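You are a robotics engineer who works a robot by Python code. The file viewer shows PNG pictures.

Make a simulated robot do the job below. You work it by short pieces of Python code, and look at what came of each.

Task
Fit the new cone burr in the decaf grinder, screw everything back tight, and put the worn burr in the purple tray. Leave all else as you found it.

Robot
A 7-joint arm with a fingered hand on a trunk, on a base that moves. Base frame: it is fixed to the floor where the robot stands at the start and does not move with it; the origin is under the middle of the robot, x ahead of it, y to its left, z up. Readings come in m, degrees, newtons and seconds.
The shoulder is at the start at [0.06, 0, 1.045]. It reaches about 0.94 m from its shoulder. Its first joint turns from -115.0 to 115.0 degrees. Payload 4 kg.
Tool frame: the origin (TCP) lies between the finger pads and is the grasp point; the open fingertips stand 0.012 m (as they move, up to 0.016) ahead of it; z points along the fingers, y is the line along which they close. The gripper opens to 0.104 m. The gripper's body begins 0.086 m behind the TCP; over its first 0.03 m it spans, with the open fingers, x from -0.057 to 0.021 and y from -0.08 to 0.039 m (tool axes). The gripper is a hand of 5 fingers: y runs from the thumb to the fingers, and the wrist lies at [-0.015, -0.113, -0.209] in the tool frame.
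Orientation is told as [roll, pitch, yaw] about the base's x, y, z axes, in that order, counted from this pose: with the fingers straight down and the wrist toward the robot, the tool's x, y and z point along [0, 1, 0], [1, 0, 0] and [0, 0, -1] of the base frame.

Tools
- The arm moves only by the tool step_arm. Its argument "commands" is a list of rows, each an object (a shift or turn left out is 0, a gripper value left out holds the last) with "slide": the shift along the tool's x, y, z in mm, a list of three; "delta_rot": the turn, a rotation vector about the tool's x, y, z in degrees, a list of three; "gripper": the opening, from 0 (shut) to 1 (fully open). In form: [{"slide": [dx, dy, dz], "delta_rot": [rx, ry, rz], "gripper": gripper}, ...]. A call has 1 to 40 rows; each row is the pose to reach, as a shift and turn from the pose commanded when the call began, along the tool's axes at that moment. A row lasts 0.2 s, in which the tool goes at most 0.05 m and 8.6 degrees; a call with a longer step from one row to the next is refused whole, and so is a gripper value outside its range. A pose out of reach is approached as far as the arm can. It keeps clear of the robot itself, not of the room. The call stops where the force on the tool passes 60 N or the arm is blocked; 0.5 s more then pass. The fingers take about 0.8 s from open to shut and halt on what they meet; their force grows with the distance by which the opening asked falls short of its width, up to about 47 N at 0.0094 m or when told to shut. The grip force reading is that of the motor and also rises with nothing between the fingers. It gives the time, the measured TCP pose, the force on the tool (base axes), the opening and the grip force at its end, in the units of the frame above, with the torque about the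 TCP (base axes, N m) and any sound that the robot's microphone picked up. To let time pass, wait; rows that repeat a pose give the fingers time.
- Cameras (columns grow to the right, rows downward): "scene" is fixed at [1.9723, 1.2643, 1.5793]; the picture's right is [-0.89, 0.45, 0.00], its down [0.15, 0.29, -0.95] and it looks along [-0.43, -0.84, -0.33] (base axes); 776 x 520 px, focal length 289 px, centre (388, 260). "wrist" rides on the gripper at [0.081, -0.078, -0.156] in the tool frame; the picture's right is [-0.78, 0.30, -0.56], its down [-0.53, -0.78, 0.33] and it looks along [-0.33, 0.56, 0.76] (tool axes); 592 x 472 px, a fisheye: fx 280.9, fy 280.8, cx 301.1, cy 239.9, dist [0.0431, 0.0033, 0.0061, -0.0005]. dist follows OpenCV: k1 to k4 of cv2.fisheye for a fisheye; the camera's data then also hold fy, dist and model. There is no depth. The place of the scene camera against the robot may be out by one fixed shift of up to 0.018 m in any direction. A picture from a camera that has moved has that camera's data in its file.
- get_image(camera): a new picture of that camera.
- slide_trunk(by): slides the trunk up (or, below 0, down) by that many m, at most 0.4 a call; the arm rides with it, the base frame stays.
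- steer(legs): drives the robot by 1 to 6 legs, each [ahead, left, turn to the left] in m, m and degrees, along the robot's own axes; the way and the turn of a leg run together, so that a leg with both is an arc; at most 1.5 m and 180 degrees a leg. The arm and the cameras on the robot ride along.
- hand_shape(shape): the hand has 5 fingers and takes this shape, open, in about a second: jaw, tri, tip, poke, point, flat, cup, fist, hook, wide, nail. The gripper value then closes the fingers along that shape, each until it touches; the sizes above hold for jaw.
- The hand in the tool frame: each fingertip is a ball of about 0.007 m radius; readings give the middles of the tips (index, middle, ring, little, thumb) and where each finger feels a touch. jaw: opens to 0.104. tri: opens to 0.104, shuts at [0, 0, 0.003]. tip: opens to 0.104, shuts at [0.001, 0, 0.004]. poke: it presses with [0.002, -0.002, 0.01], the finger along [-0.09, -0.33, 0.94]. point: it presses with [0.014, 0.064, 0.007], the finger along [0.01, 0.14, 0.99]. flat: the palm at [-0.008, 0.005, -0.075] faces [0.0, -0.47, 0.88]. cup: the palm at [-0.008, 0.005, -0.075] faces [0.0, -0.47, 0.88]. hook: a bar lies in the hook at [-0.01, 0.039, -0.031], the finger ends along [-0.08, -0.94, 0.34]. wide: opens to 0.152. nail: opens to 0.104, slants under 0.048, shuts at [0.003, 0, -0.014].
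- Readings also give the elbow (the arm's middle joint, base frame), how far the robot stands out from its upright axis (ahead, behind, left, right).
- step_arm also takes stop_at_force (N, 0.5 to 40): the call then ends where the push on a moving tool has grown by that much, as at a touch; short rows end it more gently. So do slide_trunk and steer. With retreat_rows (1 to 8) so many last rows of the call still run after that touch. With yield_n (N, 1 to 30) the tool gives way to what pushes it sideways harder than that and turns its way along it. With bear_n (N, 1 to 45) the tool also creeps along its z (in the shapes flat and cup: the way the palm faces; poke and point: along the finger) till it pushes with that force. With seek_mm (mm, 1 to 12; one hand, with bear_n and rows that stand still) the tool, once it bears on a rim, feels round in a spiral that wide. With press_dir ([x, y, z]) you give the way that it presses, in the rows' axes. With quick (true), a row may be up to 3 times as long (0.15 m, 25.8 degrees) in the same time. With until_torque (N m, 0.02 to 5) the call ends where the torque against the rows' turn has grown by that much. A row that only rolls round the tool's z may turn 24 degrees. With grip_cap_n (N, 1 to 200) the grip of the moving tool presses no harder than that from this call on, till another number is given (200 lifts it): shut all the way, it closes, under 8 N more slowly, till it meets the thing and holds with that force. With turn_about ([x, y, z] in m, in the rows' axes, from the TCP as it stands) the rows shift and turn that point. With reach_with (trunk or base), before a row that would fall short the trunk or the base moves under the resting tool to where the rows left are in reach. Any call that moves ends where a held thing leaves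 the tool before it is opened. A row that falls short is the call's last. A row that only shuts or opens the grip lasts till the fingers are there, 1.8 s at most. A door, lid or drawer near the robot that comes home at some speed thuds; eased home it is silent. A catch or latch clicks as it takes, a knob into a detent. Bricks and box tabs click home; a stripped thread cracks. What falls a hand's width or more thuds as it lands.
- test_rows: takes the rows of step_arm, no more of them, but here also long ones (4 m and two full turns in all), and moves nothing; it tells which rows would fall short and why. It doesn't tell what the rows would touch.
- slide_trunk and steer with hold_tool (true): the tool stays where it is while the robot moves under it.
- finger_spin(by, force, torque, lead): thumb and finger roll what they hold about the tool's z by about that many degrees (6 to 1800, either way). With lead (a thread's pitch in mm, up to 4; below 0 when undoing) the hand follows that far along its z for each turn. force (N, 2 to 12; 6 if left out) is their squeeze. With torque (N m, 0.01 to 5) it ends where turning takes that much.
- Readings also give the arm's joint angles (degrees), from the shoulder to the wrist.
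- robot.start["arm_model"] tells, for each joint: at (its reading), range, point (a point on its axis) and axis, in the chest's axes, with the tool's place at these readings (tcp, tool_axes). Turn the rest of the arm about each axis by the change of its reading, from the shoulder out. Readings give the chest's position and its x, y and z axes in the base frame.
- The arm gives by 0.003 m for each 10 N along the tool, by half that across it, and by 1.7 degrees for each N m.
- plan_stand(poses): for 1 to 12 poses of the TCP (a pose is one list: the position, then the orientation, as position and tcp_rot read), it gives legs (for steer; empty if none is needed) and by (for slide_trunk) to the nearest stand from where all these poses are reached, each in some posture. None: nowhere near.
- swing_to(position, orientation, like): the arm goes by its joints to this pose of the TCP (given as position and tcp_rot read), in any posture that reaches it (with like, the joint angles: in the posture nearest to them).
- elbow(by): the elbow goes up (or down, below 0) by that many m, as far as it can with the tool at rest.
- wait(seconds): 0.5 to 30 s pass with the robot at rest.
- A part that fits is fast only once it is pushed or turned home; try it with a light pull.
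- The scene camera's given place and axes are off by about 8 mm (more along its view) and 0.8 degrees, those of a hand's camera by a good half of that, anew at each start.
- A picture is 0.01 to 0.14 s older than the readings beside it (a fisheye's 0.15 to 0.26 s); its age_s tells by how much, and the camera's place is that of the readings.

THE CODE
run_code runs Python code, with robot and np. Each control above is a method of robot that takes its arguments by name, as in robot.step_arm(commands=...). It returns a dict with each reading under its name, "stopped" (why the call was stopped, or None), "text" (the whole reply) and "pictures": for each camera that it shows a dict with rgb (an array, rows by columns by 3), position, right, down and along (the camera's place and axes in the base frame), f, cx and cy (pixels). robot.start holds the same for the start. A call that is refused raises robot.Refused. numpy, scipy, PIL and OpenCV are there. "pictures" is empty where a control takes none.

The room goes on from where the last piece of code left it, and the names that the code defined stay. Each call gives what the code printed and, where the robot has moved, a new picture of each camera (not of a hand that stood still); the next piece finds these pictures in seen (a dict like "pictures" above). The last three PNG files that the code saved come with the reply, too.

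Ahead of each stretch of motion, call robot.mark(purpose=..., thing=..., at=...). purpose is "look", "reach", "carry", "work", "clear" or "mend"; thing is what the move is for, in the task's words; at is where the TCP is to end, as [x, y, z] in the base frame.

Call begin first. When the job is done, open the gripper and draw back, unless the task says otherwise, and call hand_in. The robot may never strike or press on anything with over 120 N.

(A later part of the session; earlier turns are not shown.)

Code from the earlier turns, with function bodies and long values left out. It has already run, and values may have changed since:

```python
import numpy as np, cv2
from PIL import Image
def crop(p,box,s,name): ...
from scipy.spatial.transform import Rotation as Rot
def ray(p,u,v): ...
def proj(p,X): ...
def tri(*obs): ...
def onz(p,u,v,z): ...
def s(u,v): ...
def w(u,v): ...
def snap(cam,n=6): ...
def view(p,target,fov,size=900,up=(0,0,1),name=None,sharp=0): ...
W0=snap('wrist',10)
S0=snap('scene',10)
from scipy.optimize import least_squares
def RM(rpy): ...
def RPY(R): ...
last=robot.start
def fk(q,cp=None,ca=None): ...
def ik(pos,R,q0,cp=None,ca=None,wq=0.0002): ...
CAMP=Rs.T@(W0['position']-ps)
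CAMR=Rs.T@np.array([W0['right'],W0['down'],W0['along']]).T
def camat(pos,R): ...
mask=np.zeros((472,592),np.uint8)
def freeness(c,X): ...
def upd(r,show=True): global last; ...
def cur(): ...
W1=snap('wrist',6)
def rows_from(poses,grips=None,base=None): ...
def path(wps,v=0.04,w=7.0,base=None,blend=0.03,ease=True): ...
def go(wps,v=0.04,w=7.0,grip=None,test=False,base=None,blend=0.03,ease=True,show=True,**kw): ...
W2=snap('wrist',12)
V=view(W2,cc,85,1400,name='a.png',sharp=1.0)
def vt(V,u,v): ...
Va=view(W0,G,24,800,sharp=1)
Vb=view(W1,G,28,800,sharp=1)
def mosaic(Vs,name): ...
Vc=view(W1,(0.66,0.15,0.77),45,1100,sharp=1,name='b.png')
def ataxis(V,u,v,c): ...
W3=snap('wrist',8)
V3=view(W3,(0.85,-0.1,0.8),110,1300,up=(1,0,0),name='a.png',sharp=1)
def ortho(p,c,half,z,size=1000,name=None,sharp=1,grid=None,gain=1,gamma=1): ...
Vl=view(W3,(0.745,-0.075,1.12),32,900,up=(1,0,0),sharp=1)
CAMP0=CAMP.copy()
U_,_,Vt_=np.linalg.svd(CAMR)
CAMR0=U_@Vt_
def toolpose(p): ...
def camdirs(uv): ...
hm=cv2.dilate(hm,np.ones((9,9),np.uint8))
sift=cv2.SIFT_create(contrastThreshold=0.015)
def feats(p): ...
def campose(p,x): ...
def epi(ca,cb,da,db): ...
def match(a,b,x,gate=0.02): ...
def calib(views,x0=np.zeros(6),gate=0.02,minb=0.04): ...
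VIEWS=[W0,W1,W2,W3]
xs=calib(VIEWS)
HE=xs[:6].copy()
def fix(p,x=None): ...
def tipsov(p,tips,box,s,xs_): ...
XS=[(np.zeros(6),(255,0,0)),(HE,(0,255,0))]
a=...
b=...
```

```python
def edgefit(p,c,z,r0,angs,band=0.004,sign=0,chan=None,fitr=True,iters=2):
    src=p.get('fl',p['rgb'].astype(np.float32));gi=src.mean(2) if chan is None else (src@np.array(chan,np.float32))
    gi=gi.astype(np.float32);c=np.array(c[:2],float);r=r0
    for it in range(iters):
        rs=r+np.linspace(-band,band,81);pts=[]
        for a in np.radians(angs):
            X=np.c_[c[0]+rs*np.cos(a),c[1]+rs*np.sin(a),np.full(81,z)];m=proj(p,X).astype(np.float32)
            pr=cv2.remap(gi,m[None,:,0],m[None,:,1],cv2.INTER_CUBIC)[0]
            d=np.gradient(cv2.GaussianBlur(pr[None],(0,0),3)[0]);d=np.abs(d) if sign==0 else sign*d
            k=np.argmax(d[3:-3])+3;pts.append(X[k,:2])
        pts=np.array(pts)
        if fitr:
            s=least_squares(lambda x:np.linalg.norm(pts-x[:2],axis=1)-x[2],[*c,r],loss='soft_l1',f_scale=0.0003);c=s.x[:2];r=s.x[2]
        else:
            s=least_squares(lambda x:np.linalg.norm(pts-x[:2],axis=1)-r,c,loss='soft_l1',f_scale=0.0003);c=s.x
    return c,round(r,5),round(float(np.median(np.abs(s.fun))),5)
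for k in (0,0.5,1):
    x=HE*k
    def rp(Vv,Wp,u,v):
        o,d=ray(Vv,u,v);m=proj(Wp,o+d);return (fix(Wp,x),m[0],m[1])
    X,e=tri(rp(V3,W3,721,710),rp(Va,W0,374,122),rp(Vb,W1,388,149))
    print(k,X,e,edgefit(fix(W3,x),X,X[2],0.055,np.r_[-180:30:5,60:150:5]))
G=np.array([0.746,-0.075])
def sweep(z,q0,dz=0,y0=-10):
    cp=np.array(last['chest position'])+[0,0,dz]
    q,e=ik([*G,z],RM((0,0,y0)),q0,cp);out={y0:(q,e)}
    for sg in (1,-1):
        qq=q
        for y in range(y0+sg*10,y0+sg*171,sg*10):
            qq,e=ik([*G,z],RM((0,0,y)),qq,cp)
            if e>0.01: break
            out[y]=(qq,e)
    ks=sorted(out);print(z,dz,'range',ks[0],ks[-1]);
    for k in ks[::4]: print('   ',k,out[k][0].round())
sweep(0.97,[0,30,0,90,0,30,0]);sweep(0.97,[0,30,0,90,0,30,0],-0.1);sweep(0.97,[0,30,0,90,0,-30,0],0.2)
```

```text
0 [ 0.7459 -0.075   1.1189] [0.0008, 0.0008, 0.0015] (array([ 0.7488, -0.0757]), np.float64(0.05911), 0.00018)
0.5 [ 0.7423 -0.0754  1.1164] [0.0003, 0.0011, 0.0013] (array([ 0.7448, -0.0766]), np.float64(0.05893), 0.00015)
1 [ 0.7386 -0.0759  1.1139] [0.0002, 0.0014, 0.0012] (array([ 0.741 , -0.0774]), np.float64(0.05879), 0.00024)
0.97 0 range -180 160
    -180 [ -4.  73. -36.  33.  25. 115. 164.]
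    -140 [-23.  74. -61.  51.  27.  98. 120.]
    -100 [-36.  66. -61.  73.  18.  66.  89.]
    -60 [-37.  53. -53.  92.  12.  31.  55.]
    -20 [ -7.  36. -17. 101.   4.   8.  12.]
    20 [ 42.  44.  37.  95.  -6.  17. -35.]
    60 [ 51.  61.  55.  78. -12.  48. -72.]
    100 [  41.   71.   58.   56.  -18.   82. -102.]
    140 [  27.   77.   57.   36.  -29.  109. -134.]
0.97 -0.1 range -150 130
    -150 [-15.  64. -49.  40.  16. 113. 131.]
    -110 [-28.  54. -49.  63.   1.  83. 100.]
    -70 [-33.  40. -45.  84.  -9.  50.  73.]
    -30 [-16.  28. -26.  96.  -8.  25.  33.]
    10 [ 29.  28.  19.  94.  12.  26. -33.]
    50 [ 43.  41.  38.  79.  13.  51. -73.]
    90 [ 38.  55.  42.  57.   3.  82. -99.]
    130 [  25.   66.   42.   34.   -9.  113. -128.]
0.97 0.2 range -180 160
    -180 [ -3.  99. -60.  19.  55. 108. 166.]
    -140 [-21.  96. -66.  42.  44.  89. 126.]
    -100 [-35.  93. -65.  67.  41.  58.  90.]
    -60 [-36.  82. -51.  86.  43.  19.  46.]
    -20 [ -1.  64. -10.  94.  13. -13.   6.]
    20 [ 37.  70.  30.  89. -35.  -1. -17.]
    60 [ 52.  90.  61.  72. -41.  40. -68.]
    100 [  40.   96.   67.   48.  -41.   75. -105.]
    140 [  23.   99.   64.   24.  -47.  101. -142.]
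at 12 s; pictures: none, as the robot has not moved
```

```python
def side(p,x0=0.003,size=1000,half=0.11,zc=-0.04,x=None,name=None):
    t,R=toolpose(p);q=fix(p,x);sc=2*half/size
    uu,vv=np.meshgrid(np.arange(size),np.arange(size))
    L=np.stack([np.full(uu.shape,x0),(uu-size/2)*sc,zc+(vv-size/2)*sc],-1)
    m=proj(q,t+L@R.T).astype(np.float32)
    im=cv2.remap(p['rgb'],m[...,0],m[...,1],cv2.INTER_CUBIC);im=(255*(im/255.)**0.6).astype(np.uint8)
    for k in np.arange(-0.2,0.2,0.02):
        u=int(size/2+k/sc);v=int(size/2+(k-zc)/sc)
        if 0<=u<size: im[::4,u]=(255,255,0);cv2.putText(im,f'{k*1000:.0f}',(u+2,12),0,0.45,(255,0,0),1)
        if 0<=v<size: im[v,::4]=(255,255,0);cv2.putText(im,f'{k*1000:.0f}',(2,v-2),0,0.45,(255,0,0),1)
    if name: Image.fromarray(im).save(name)
    return im
mosaic([side(W2,size=800,x=HE*0.5),side(W3,size=800,x=HE*0.5)],'a.png')
```

```text
at 12 s; pictures: a.png
```

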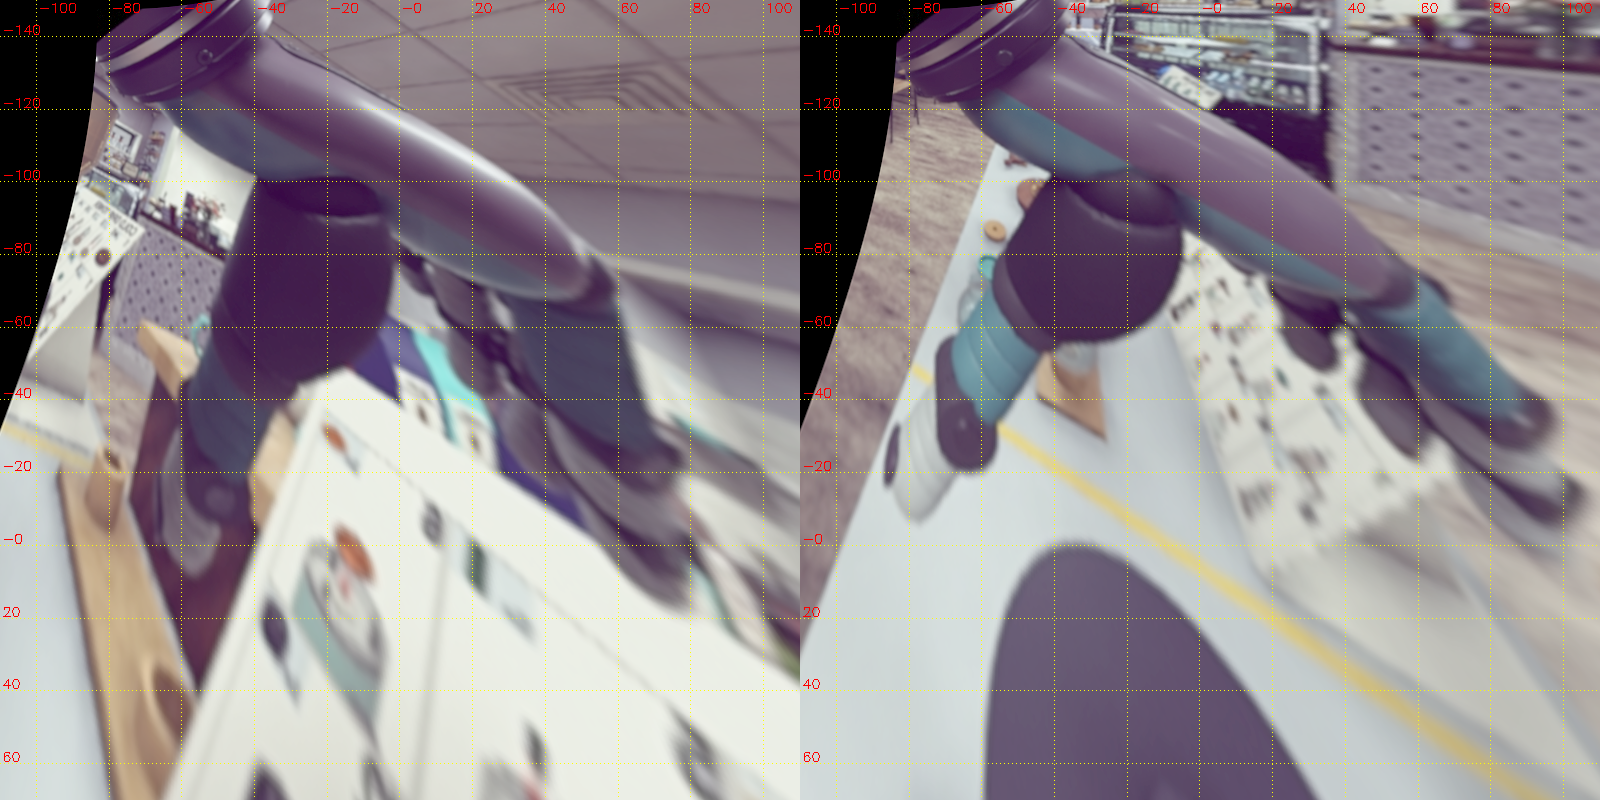

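```python
q0=np.array(last['joint angles'])
qB,e=ik([0.746,-0.075,1.21],RM((0,0,-15)),[10,17,5,80,-10,50,15]);print(qB,e)
for t in np.linspace(0,1,9):
    p,R,pts=fk(q0+(qB-q0)*t)
    H=np.array([[0,0.09,0],[0,-0.09,0],[-0.05,0.08,-0.02],[0.081,-0.078,-0.156]])@R.T+p
    print(p,RPY(R).round(),H[:,2].min().round(3))
```

```text
[11.8266 16.6307  5.2112 83.4316 -8.9824 43.4766 12.185 ] 1.97450505285587e-05
[ 0.7407 -0.0772  1.2401] [  0.   0. -35.] 1.24
[ 0.792  -0.1192  1.2862] [  4. -19. -40.] 1.257
[ 0.8328 -0.125   1.3379] [ 11. -34. -40.] 1.287
[ 0.8592 -0.0986  1.3735] [ 16. -44. -34.] 1.311
[ 0.8683 -0.0564  1.3783] [ 17. -46. -22.] 1.314
[ 0.8592 -0.0198  1.3505] [ 15. -40. -10.] 1.293
[ 0.8331 -0.0069  1.3011] [ 12. -28.  -4.] 1.259
[ 0.7936 -0.026   1.2481] [  8. -13.  -5.] 1.228
[ 0.746 -0.075  1.21 ] [ -0.   0. -15.] 1.21
at 12 s; pictures: none, as the robot has not moved
```

```python
robot.mark(purpose='reach',thing='hopper lid of the decaf grinder',at=[0.746,-0.075,1.20])
r=upd(robot.hand_shape(shape='tri'),False);print(r['fingertips'])
r=upd(robot.swing_to(position=[0.746,-0.075,1.20],orientation=[0,0,0],like=[15,17,8,85,-5,43,-5]))
W4=snap('wrist',8);VIEWS.append(W4)
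xs=calib(VIEWS,HE)
```

```text
[[0.009, 0.0587, 0.0028], [-0.0095, 0.0606, 0.0036], [-0.026, -0.0069, -0.0498], [-0.037, -0.009, -0.0552], [-0.0004, -0.0594, 0.0017]]
stopped: None | clock=16.9 position=[0.7466, -0.0753, 1.1988] tcp_rot=[-0.1, 0.0, 0.1] force=[0.4, 0.3, 0.9] moment=[0.0, 0.03, 0.0] opening=0.0965 gripper_force=0.1 joint angles=[21.3, 17.9, 12.4, 83.8, 4.0, 42.2, -12.9]
[(1, 0, 250), (2, 0, 93), (2, 1, 115), (3, 0, 135), (3, 1, 192), (3, 2, 235), (4, 0, 250), (4, 1, 250), (4, 2, 230), (4, 3, 250)]
mm [-4.2677 -4.8522  8.1657] deg [ 0.0216  0.0752 -0.3047] sd [1.1876 0.887  1.1304] [0.072  0.0625 0.0639] med 0.2595129368428376
at 19 s; pictures: scene, wrist
```

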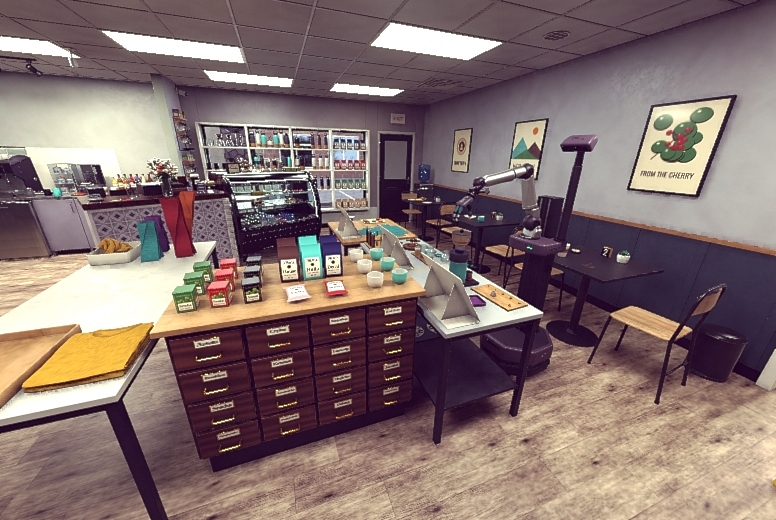

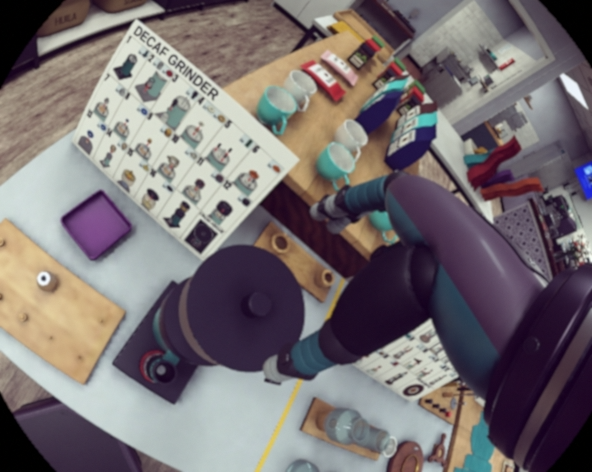

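```python
HE=xs[:6].copy()
for k in (0,0.5,1):
    x=HE*np.r_[k,k,k,1,1,1]
    for z in (1.110,1.115,1.120):
        print(k,z,edgefit(fix(W3,x),(0.744,-0.076),z,0.058,np.r_[-180:30:5,60:150:5],band=0.006),edgefit(fix(W4,x),(0.744,-0.076),z,0.058,np.r_[-80:40:5,60:150:5],band=0.006))
mosaic([ortho(fix(W3),G,0.08,1.135,700,grid=0.02,gamma=0.5),ortho(fix(W4),G,0.08,1.135,700,grid=0.02,gamma=0.5)],'a.png')
_=ortho(fix(W4),(0.72,-0.05),0.36,0.76,1100,'b.png',grid=0.1)
```

```text
0 1.11 (array([ 0.7491, -0.078 ]), np.float64(0.06271), 0.00075) (array([ 0.7506, -0.0765]), np.float64(0.06173), 0.00019)
0 1.115 (array([ 0.749 , -0.0778]), np.float64(0.06041), 0.00031) (array([ 0.7492, -0.0747]), np.float64(0.06038), 0.00018)
0 1.12 (array([ 0.7486, -0.076 ]), np.float64(0.05922), 0.0003) (array([ 0.7474, -0.0731]), np.float64(0.0591), 0.00016)
0.5 1.11 (array([ 0.7457, -0.0766]), np.float64(0.06193), 0.0008) (array([ 0.7471, -0.0772]), np.float64(0.06061), 0.00016)
0.5 1.115 (array([ 0.7454, -0.0762]), np.float64(0.05973), 0.00045) (array([ 0.7453, -0.0755]), np.float64(0.05935), 0.00022)
0.5 1.12 (array([ 0.745 , -0.0742]), np.float64(0.05865), 0.0004) (array([ 0.7437, -0.0738]), np.float64(0.05809), 0.00024)
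1 1.11 (array([ 0.7423, -0.077 ]), np.float64(0.0599), 0.0004) (array([ 0.7432, -0.0779]), np.float64(0.05957), 0.00021)
1 1.115 (array([ 0.7419, -0.0749]), np.float64(0.05886), 0.00046) (array([ 0.7415, -0.0763]), np.float64(0.05834), 0.0002)
1 1.12 (array([ 0.7415, -0.0729]), np.float64(0.05774), 0.00042) (array([ 0.7399, -0.0745]), np.float64(0.05705), 0.00021)
at 19 s; pictures: a.png, b.png
```

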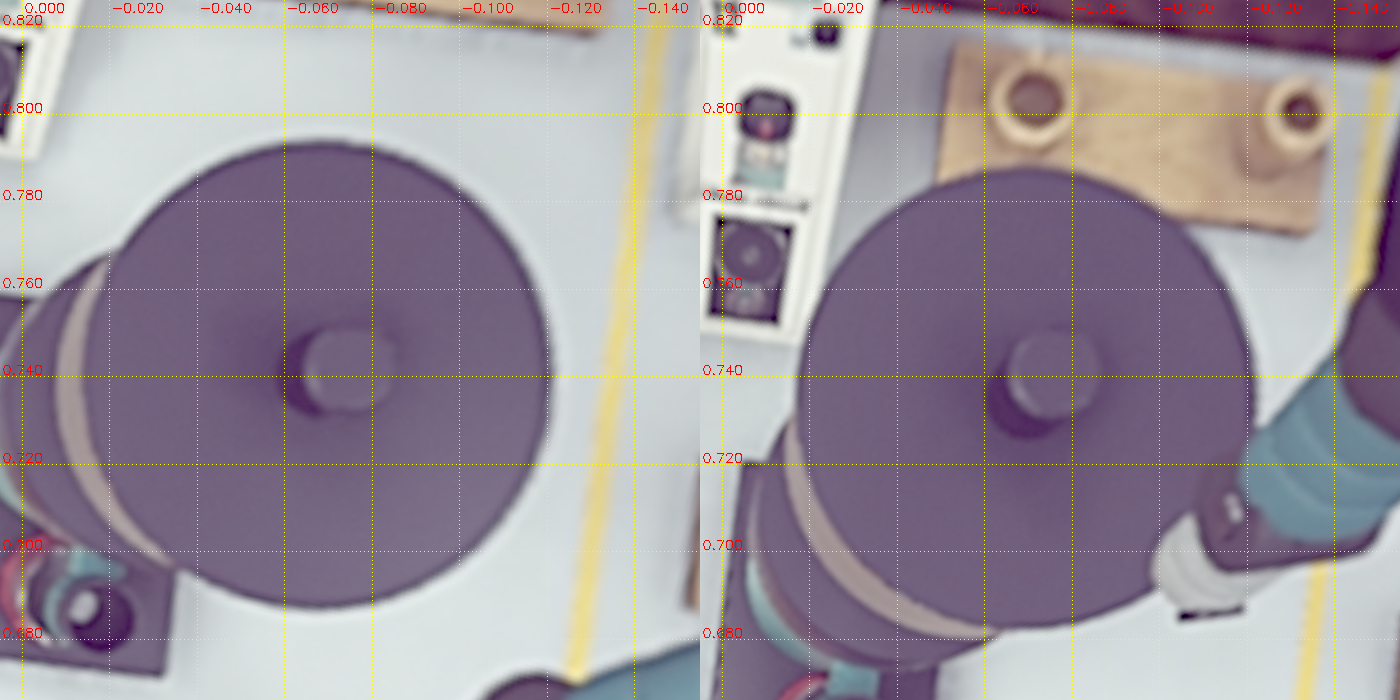

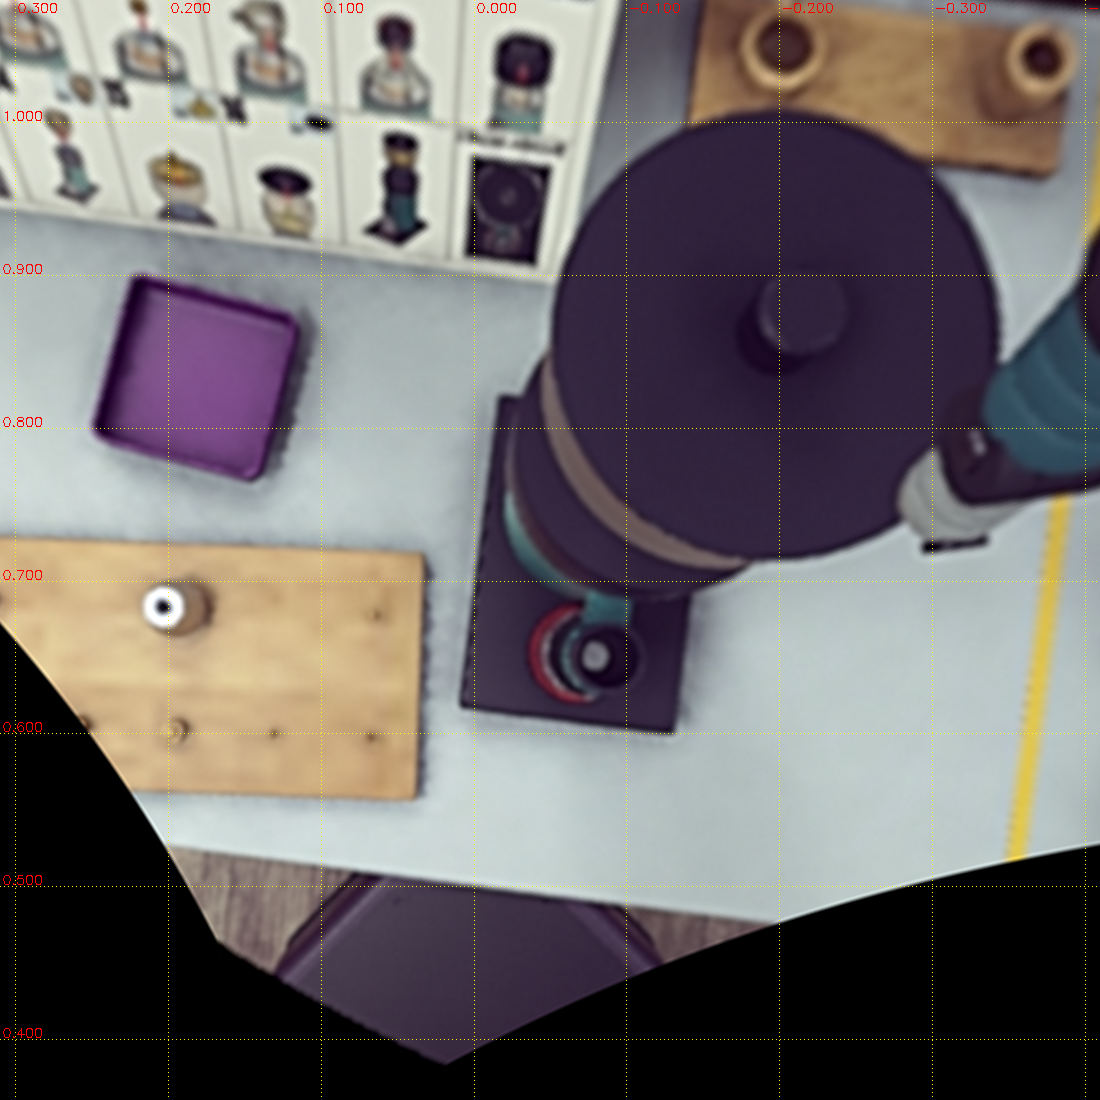

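```python
G=np.array([0.7422,-0.0755])
robot.mark(purpose='reach',thing='hopper lid knob',at=[*G,1.131])
r=go([((*G,1.16),(0,0,0)),((*G,1.131),(0,0,0))],v=0.02,grip=0.42,stop_at_force=4)
print(r['fingertips'])
W5=snap('wrist',6)
def local(p,target,fov=30,size=800,gamma=0.6,name=None,up=None,sharp=0.8):
    q=fix(p);Vv=view(q,target,fov,size,up=(0,0,1) if up is None else up,sharp=sharp)
    Vv['rgb']=(255*(Vv['rgb']/255.)**gamma).astype(np.uint8)
    if name: Image.fromarray(Vv['rgb']).save(name)
    return Vv
def circ(Vv,c,r,col=(0,255,0),dots=72):
    a=np.linspace(0,2*np.pi,dots,endpoint=False);m=proj(Vv,np.c_[c[0]+r*np.cos(a),c[1]+r*np.sin(a),np.full(dots,c[2])])
    for u,v in m: cv2.circle(Vv['rgb'],(int(round(u)),int(round(v))),1,col,-1)
def tipsdraw(Vv,r=None,col=(255,0,0)):
    r=last if r is None else r
    t=np.array(r['position']);R=RM(r['tcp_rot'])
    for tp in r['fingertips']:
        X=t+R@np.array(tp);m=proj(Vv,X);cv2.circle(Vv['rgb'],(int(m[0]),int(m[1])),int(0.007/np.linalg.norm(X-Vv['position'])*Vv['f']),col,1)
def save(Vv,name): Image.fromarray(Vv['rgb'] if isinstance(Vv,dict) else Vv).save(name)
Vv=local(W5,(*G,1.13),36);circ(Vv,(*G,1.135),0.01);tipsdraw(Vv);save(Vv,'a.png')
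```

```text
stopped: None | clock=22.7 position=[0.7425, -0.0759, 1.1305] tcp_rot=[-0.1, -0.1, 0.1] force=[0.2, 0.5, 0.4] moment=[-0.01, -0.01, 0.01] opening=0.044 gripper_force=0.1 joint angles=[21.9, 20.5, 12.7, 92.3, 4.8, 31.3, -14.8]
  extra: {"joints allow a turn about the tool's z of": [140.0, -120.0]}
[[0.0078, 0.0277, 0.0033], [-0.0082, 0.0299, 0.0038], [-0.0248, -0.0062, -0.0542], [-0.0369, -0.0084, -0.0611], [-0.0001, -0.0291, 0.0026]]
at 23 s; pictures: scene, wrist, a.png
```

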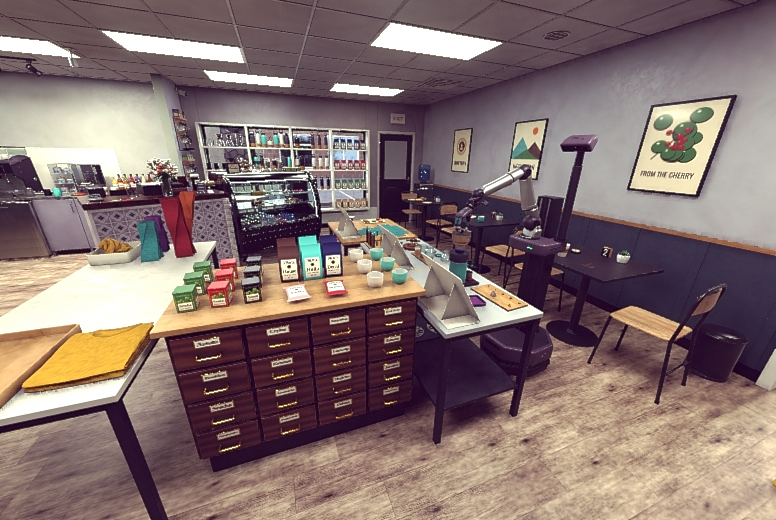

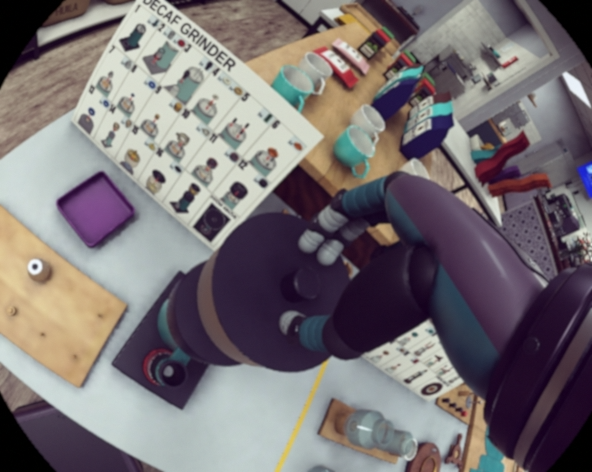

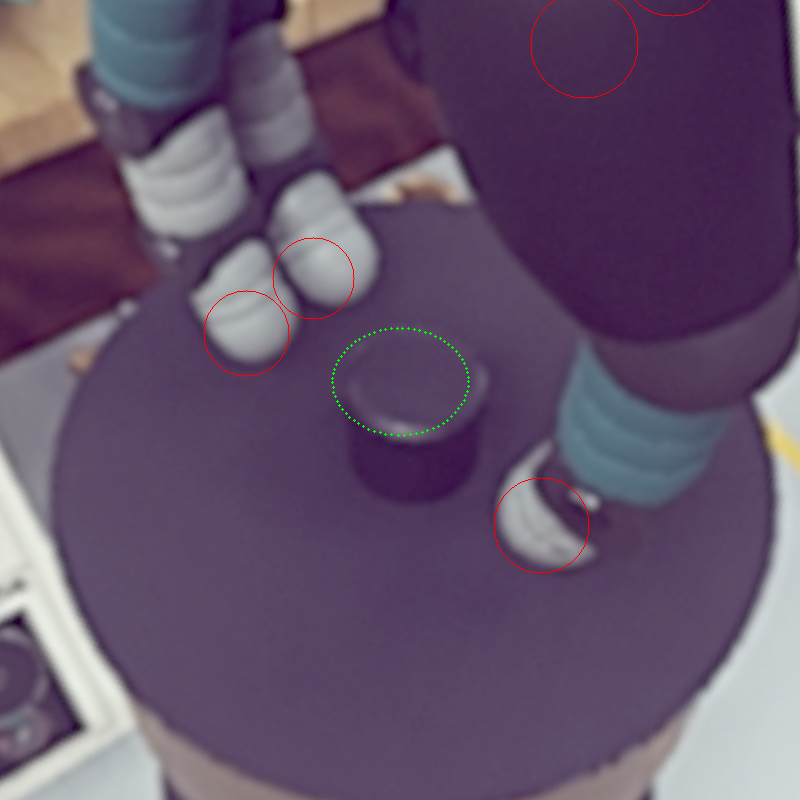

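```python
VIEWS.append(W5);xs=calib(VIEWS,HE);HE=xs[:6].copy()
for z in (1.108,1.112,1.116):
    print(z,edgefit(fix(W3),(0.741,-0.076),z,0.059,np.r_[-180:20:5,60:150:5],band=0.004),edgefit(fix(W4),(0.741,-0.076),z,0.059,np.r_[-80:40:5,60:150:5],band=0.004),edgefit(fix(W5),(0.741,-0.076),z,0.059,np.r_[10:60:5,90:215:5],band=0.004))
mosaic([ortho(fix(W),G,0.025,1.133,500,grid=0.01,gamma=0.45) for W in (W3,W4,W5)],'a.png')
```

```text
[(1, 0, 250), (2, 0, 93), (2, 1, 115), (3, 0, 135), (3, 1, 192), (3, 2, 235), (4, 0, 250), (4, 1, 250), (4, 2, 230), (4, 3, 250), (5, 0, 217), (5, 1, 250), (5, 2, 250), (5, 3, 250), (5, 4, 250)]
mm [-2.1465 -3.9382  9.3882] deg [-0.0212  0.0576 -0.2851] sd [1.0129 0.8345 0.9922] [0.069  0.0578 0.06  ] med 0.25253898378990297
1.108 (array([ 0.7442, -0.0764]), np.float64(0.05971), 0.00031) (array([ 0.7443, -0.076 ]), np.float64(0.05964), 0.00027) (array([ 0.7451, -0.0779]), np.float64(0.06006), 0.00029)
1.112 (array([ 0.7439, -0.0747]), np.float64(0.0589), 0.00031) (array([ 0.743 , -0.0747]), np.float64(0.05869), 0.00022) (array([ 0.743 , -0.0759]), np.float64(0.05853), 0.00019)
1.116 (array([ 0.7435, -0.0732]), np.float64(0.05802), 0.00025) (array([ 0.7416, -0.0733]), np.float64(0.05762), 0.00022) (array([ 0.7411, -0.0741]), np.float64(0.05719), 0.00023)
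at 23 s; pictures: a.png
```

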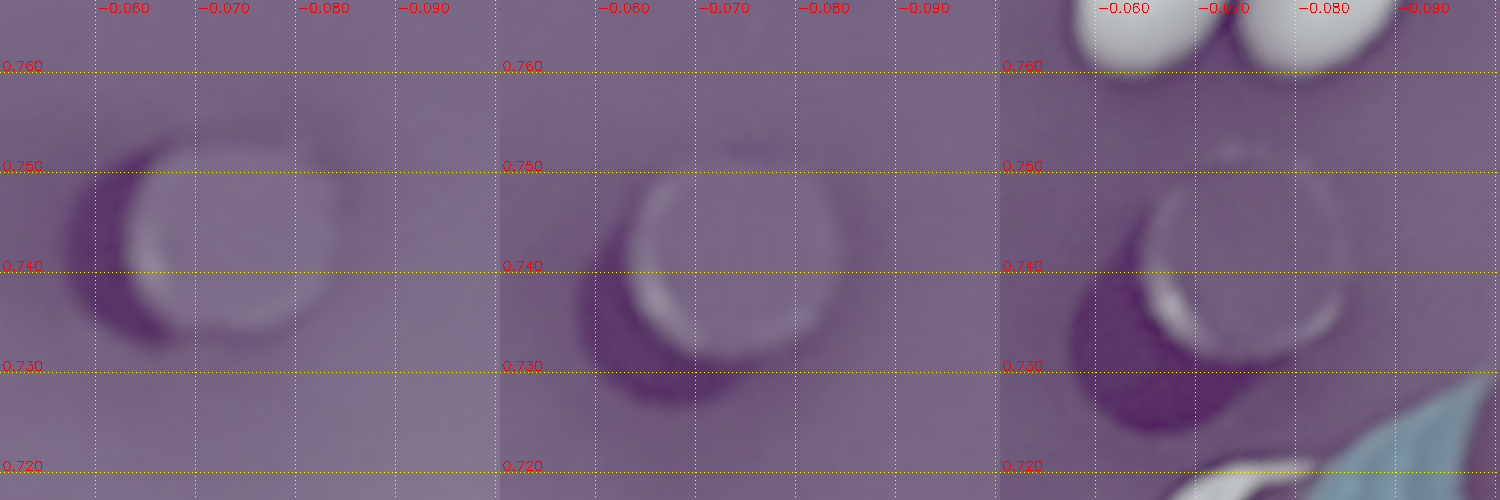

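```python
G=np.array([0.7428,-0.0752])
def hold(n,grip=None,show=True,**kw):
    row={'slide':[0,0,0]}
    if grip is not None: row['gripper']=grip
    return upd(robot.step_arm(commands=[dict(row) for _ in range(n)],**kw),show)
p0,R0_=cur()
rows=rows_from([(np.r_[G,1.1265],RM((0,0,0)))]*3,[0.34,0.34,0.0])
r=upd(robot.step_arm(commands=rows,grip_cap_n=10));print(r['fingertips'])
LIDG=cur()
```

```text
stopped: None | clock=24.8 position=[0.742, -0.0751, 1.1265] tcp_rot=[-0.1, -0.1, 0.1] force=[0.8, 0.1, 0.1] moment=[0.02, 0.02, -0.02] opening=0.016 gripper_force=6.7 joint angles=[21.8, 20.8, 12.6, 92.5, 4.8, 30.7, -14.8]
  extra: {'mean force': [0.15, -0.3, 0.17], 'touch': [[0.0059, 0.0084, 0.0044], [-0.0061, 0.0085, 0.004], None, None, [-0.0004, -0.0112, 0.0031]], "joints allow a turn about the tool's z of": [140.0, -120.0]}
[[0.0088, 0.0123, 0.0035], [-0.009, 0.0138, 0.0031], [-0.0248, -0.0074, -0.0577], [-0.0363, -0.0081, -0.0644], [-0.0002, -0.0165, 0.0035]]
at 25 s; pictures: scene, wrist
```

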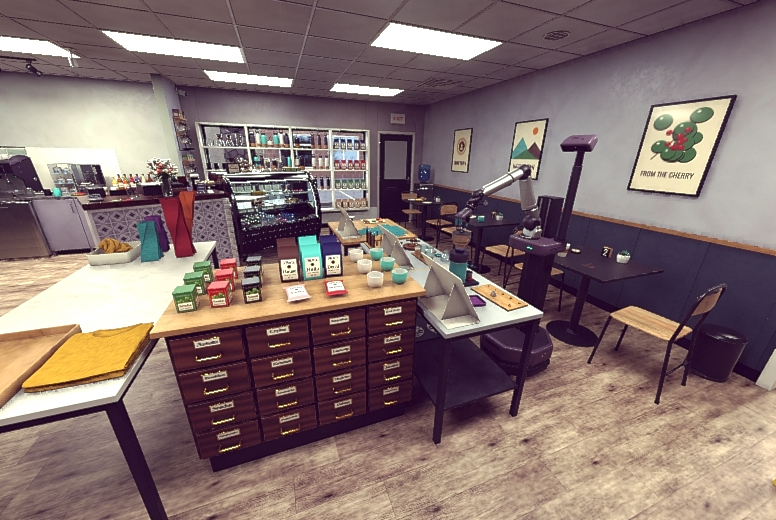

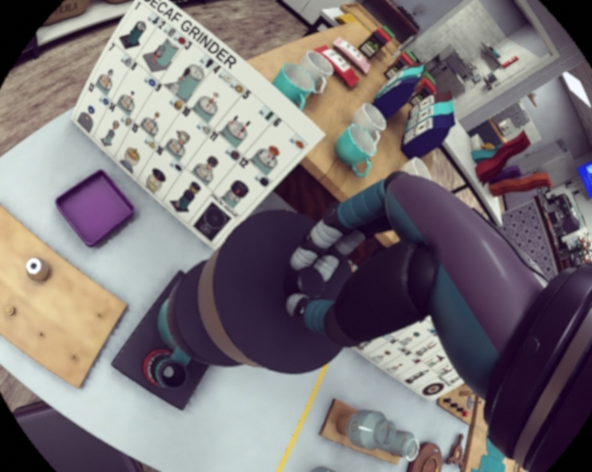

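```python
W6=snap('wrist',4);LIDT=r['touch']
robot.mark(purpose='carry',thing='hopper lid',at=[0.56,-0.25,0.785])
r=go([((0.742,-0.0751,1.155),(-0.1,-0.1,0.1))],v=0.012,stop_at_force=8)
W7=snap('wrist',4)
mosaic([local(W6,(*G,1.10),50),local(W7,(*G,1.10),50)],'a.png')
```

```text
stopped: None | clock=26.5 position=[0.7412, -0.0756, 1.1572] tcp_rot=[0.0, 0.1, -0.3] force=[-0.3, -0.8, -2.5] moment=[0.02, -0.02, 0.06] opening=0.0148 gripper_force=9.8 joint angles=[21.2, 18.9, 12.0, 89.7, 4.3, 35.4, -13.3]
  extra: {'touch': [[0.0055, 0.009, 0.004], [-0.0057, 0.0094, 0.0033], None, None, [-0.0002, -0.0113, 0.0025]], "joints allow a turn about the tool's z of": [130.0, -110.0]}
at 26 s; pictures: scene, wrist, a.png
```

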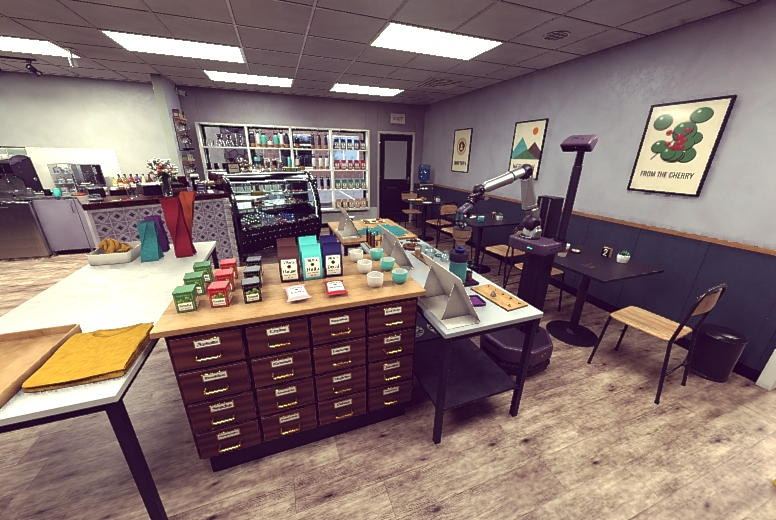

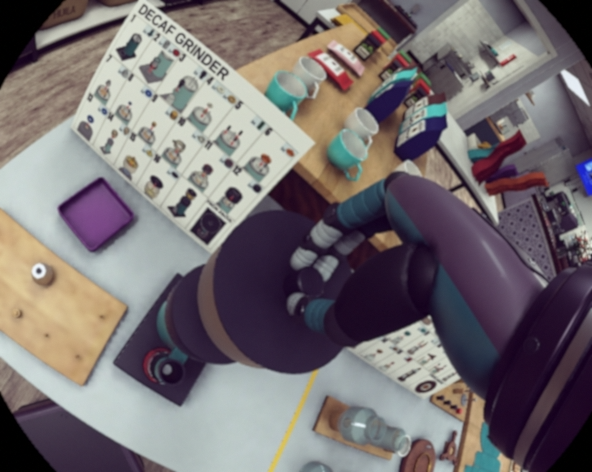

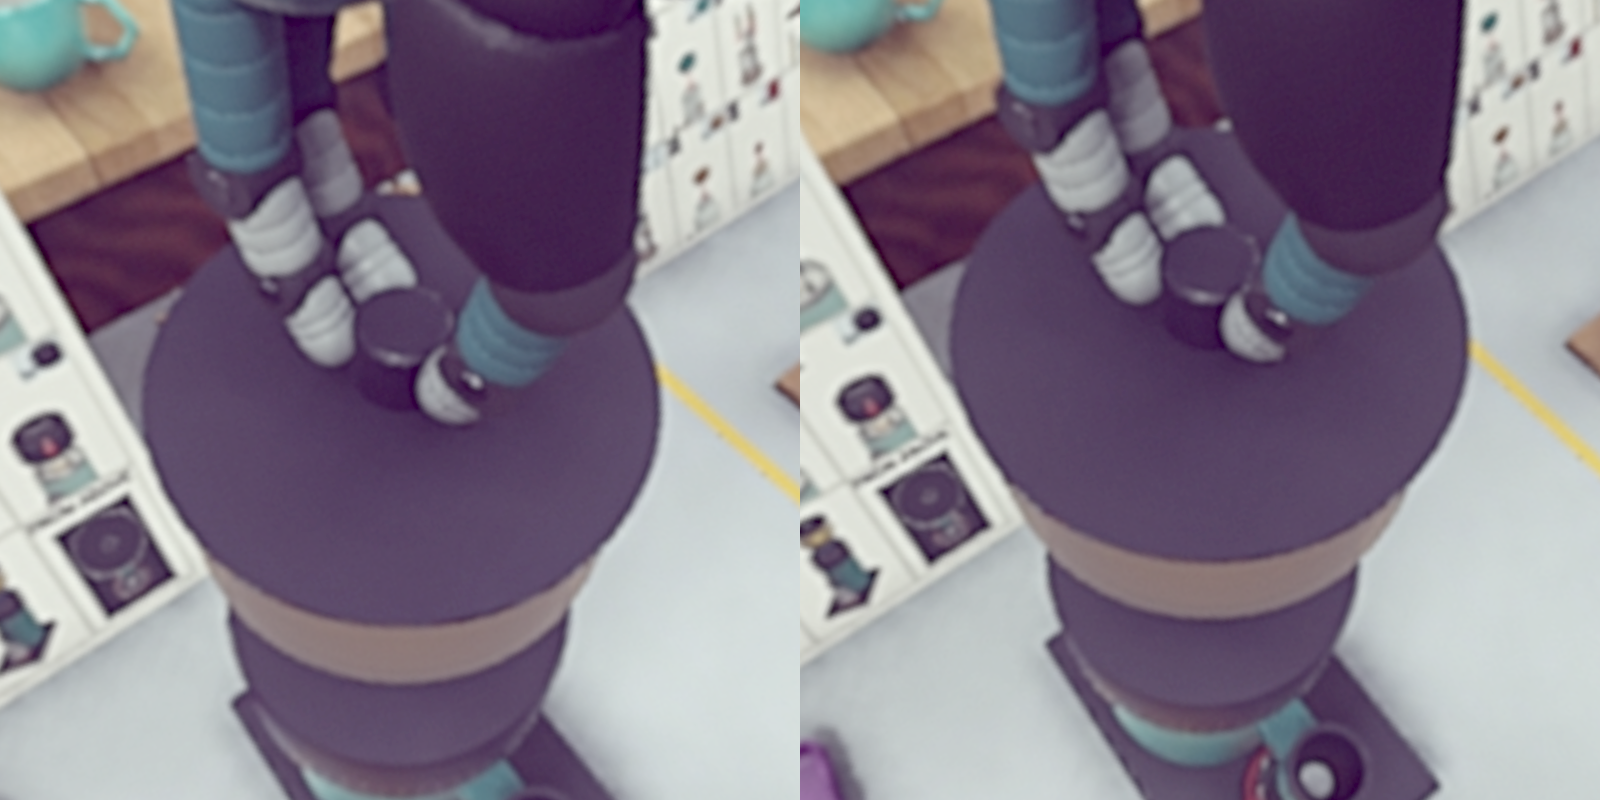

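```python
S7=snap('scene',12)
Va_=view(S0,(0.74,-0.04,1.05),11,700);Vb_=view(S7,(0.74,-0.04,1.05),11,700)
for v_ in (Va_,Vb_): v_['rgb']=(255*(v_['rgb']/255.)**0.7).astype(np.uint8)
mosaic([Va_,Vb_],'a.png')
W7b=snap('wrist',4)
def rawcrop(p,box,s,gamma=0.6): return np.array(Image.fromarray((255*(p['rgb']/255.)**gamma).astype(np.uint8)).crop(box).resize(((box[2]-box[0])*s,(box[3]-box[1])*s),Image.BICUBIC))
box=(140,200,360,400)
d=np.clip(128+3*(W7b['fl']-W6['fl']),0,255).astype(np.uint8)
mosaic([rawcrop(W6,box,3),rawcrop(W7b,box,3),rawcrop({'rgb':d},box,3,1)],'b.png')
```

```text
at 26 s; pictures: a.png, b.png
```

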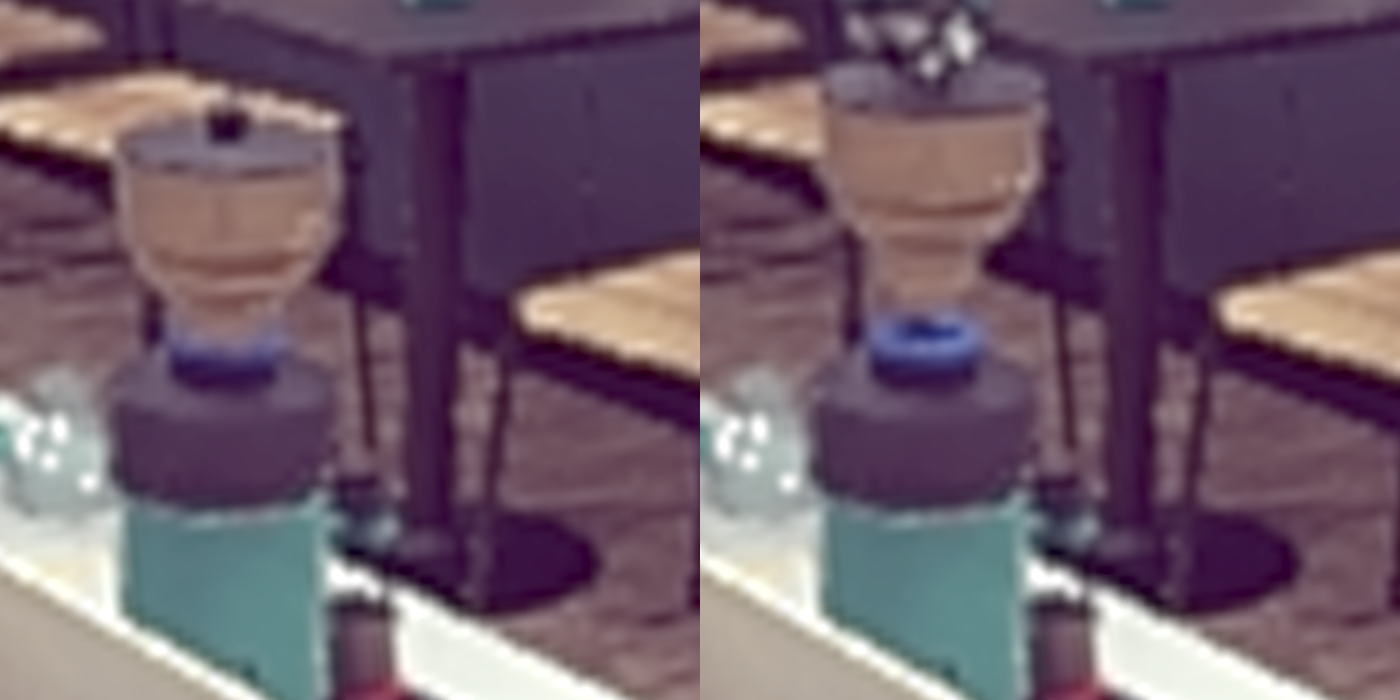

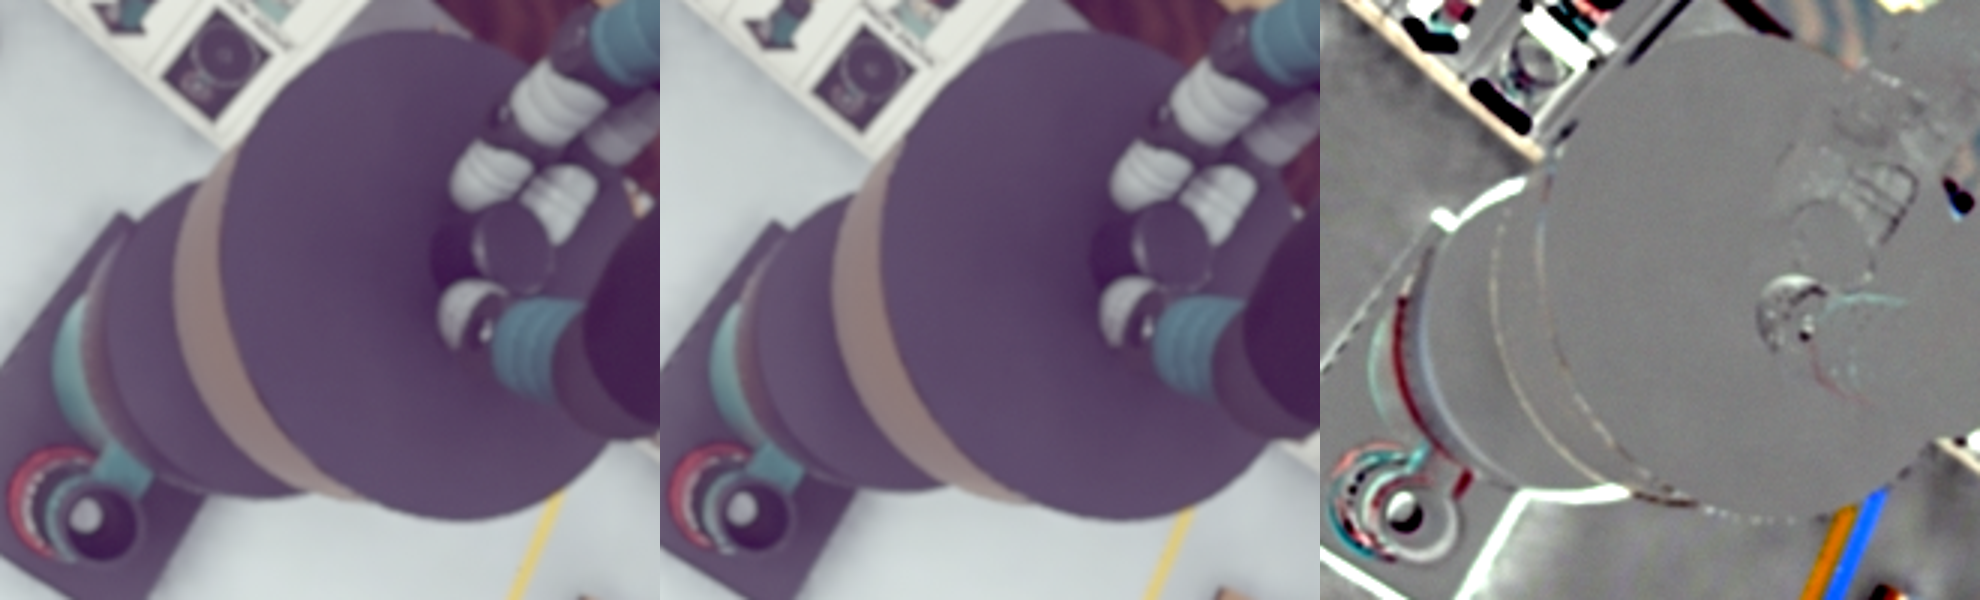

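```python
HP=np.array([0.82,-0.26])
robot.mark(purpose='carry',thing='hopper with its lid',at=[*HP,0.885])
r=go([((0.745,-0.09,1.175),(0,0,-2)),((0.80,-0.245,1.165),(0,0,-18)),((*HP,1.06),(0,0,-20))],v=0.022,blend=0.04)
W8=snap('wrist',5)
mosaic([ortho(fix(W),(0.78,-0.24),0.24,0.755,650,grid=0.1) for W in (W2,W7,W8)],'a.png')
```

```text
stopped: None | clock=30.9 position=[0.8228, -0.2577, 1.0587] tcp_rot=[0.1, 0.1, -19.7] force=[0.2, 0.0, -1.8] moment=[0.01, 0.0, -0.03] opening=0.0148 gripper_force=9.9 joint angles=[27.0, 43.7, 4.4, 68.1, 0.4, 31.4, -5.3]
  extra: {'touch': [[0.006, 0.0089, 0.0041], [-0.006, 0.0097, 0.0044], None, None, [-0.0012, -0.0111, 0.0033]], "joints allow a turn about the tool's z of": [90.0, -70.0]}
at 31 s; pictures: scene, wrist, a.png
```

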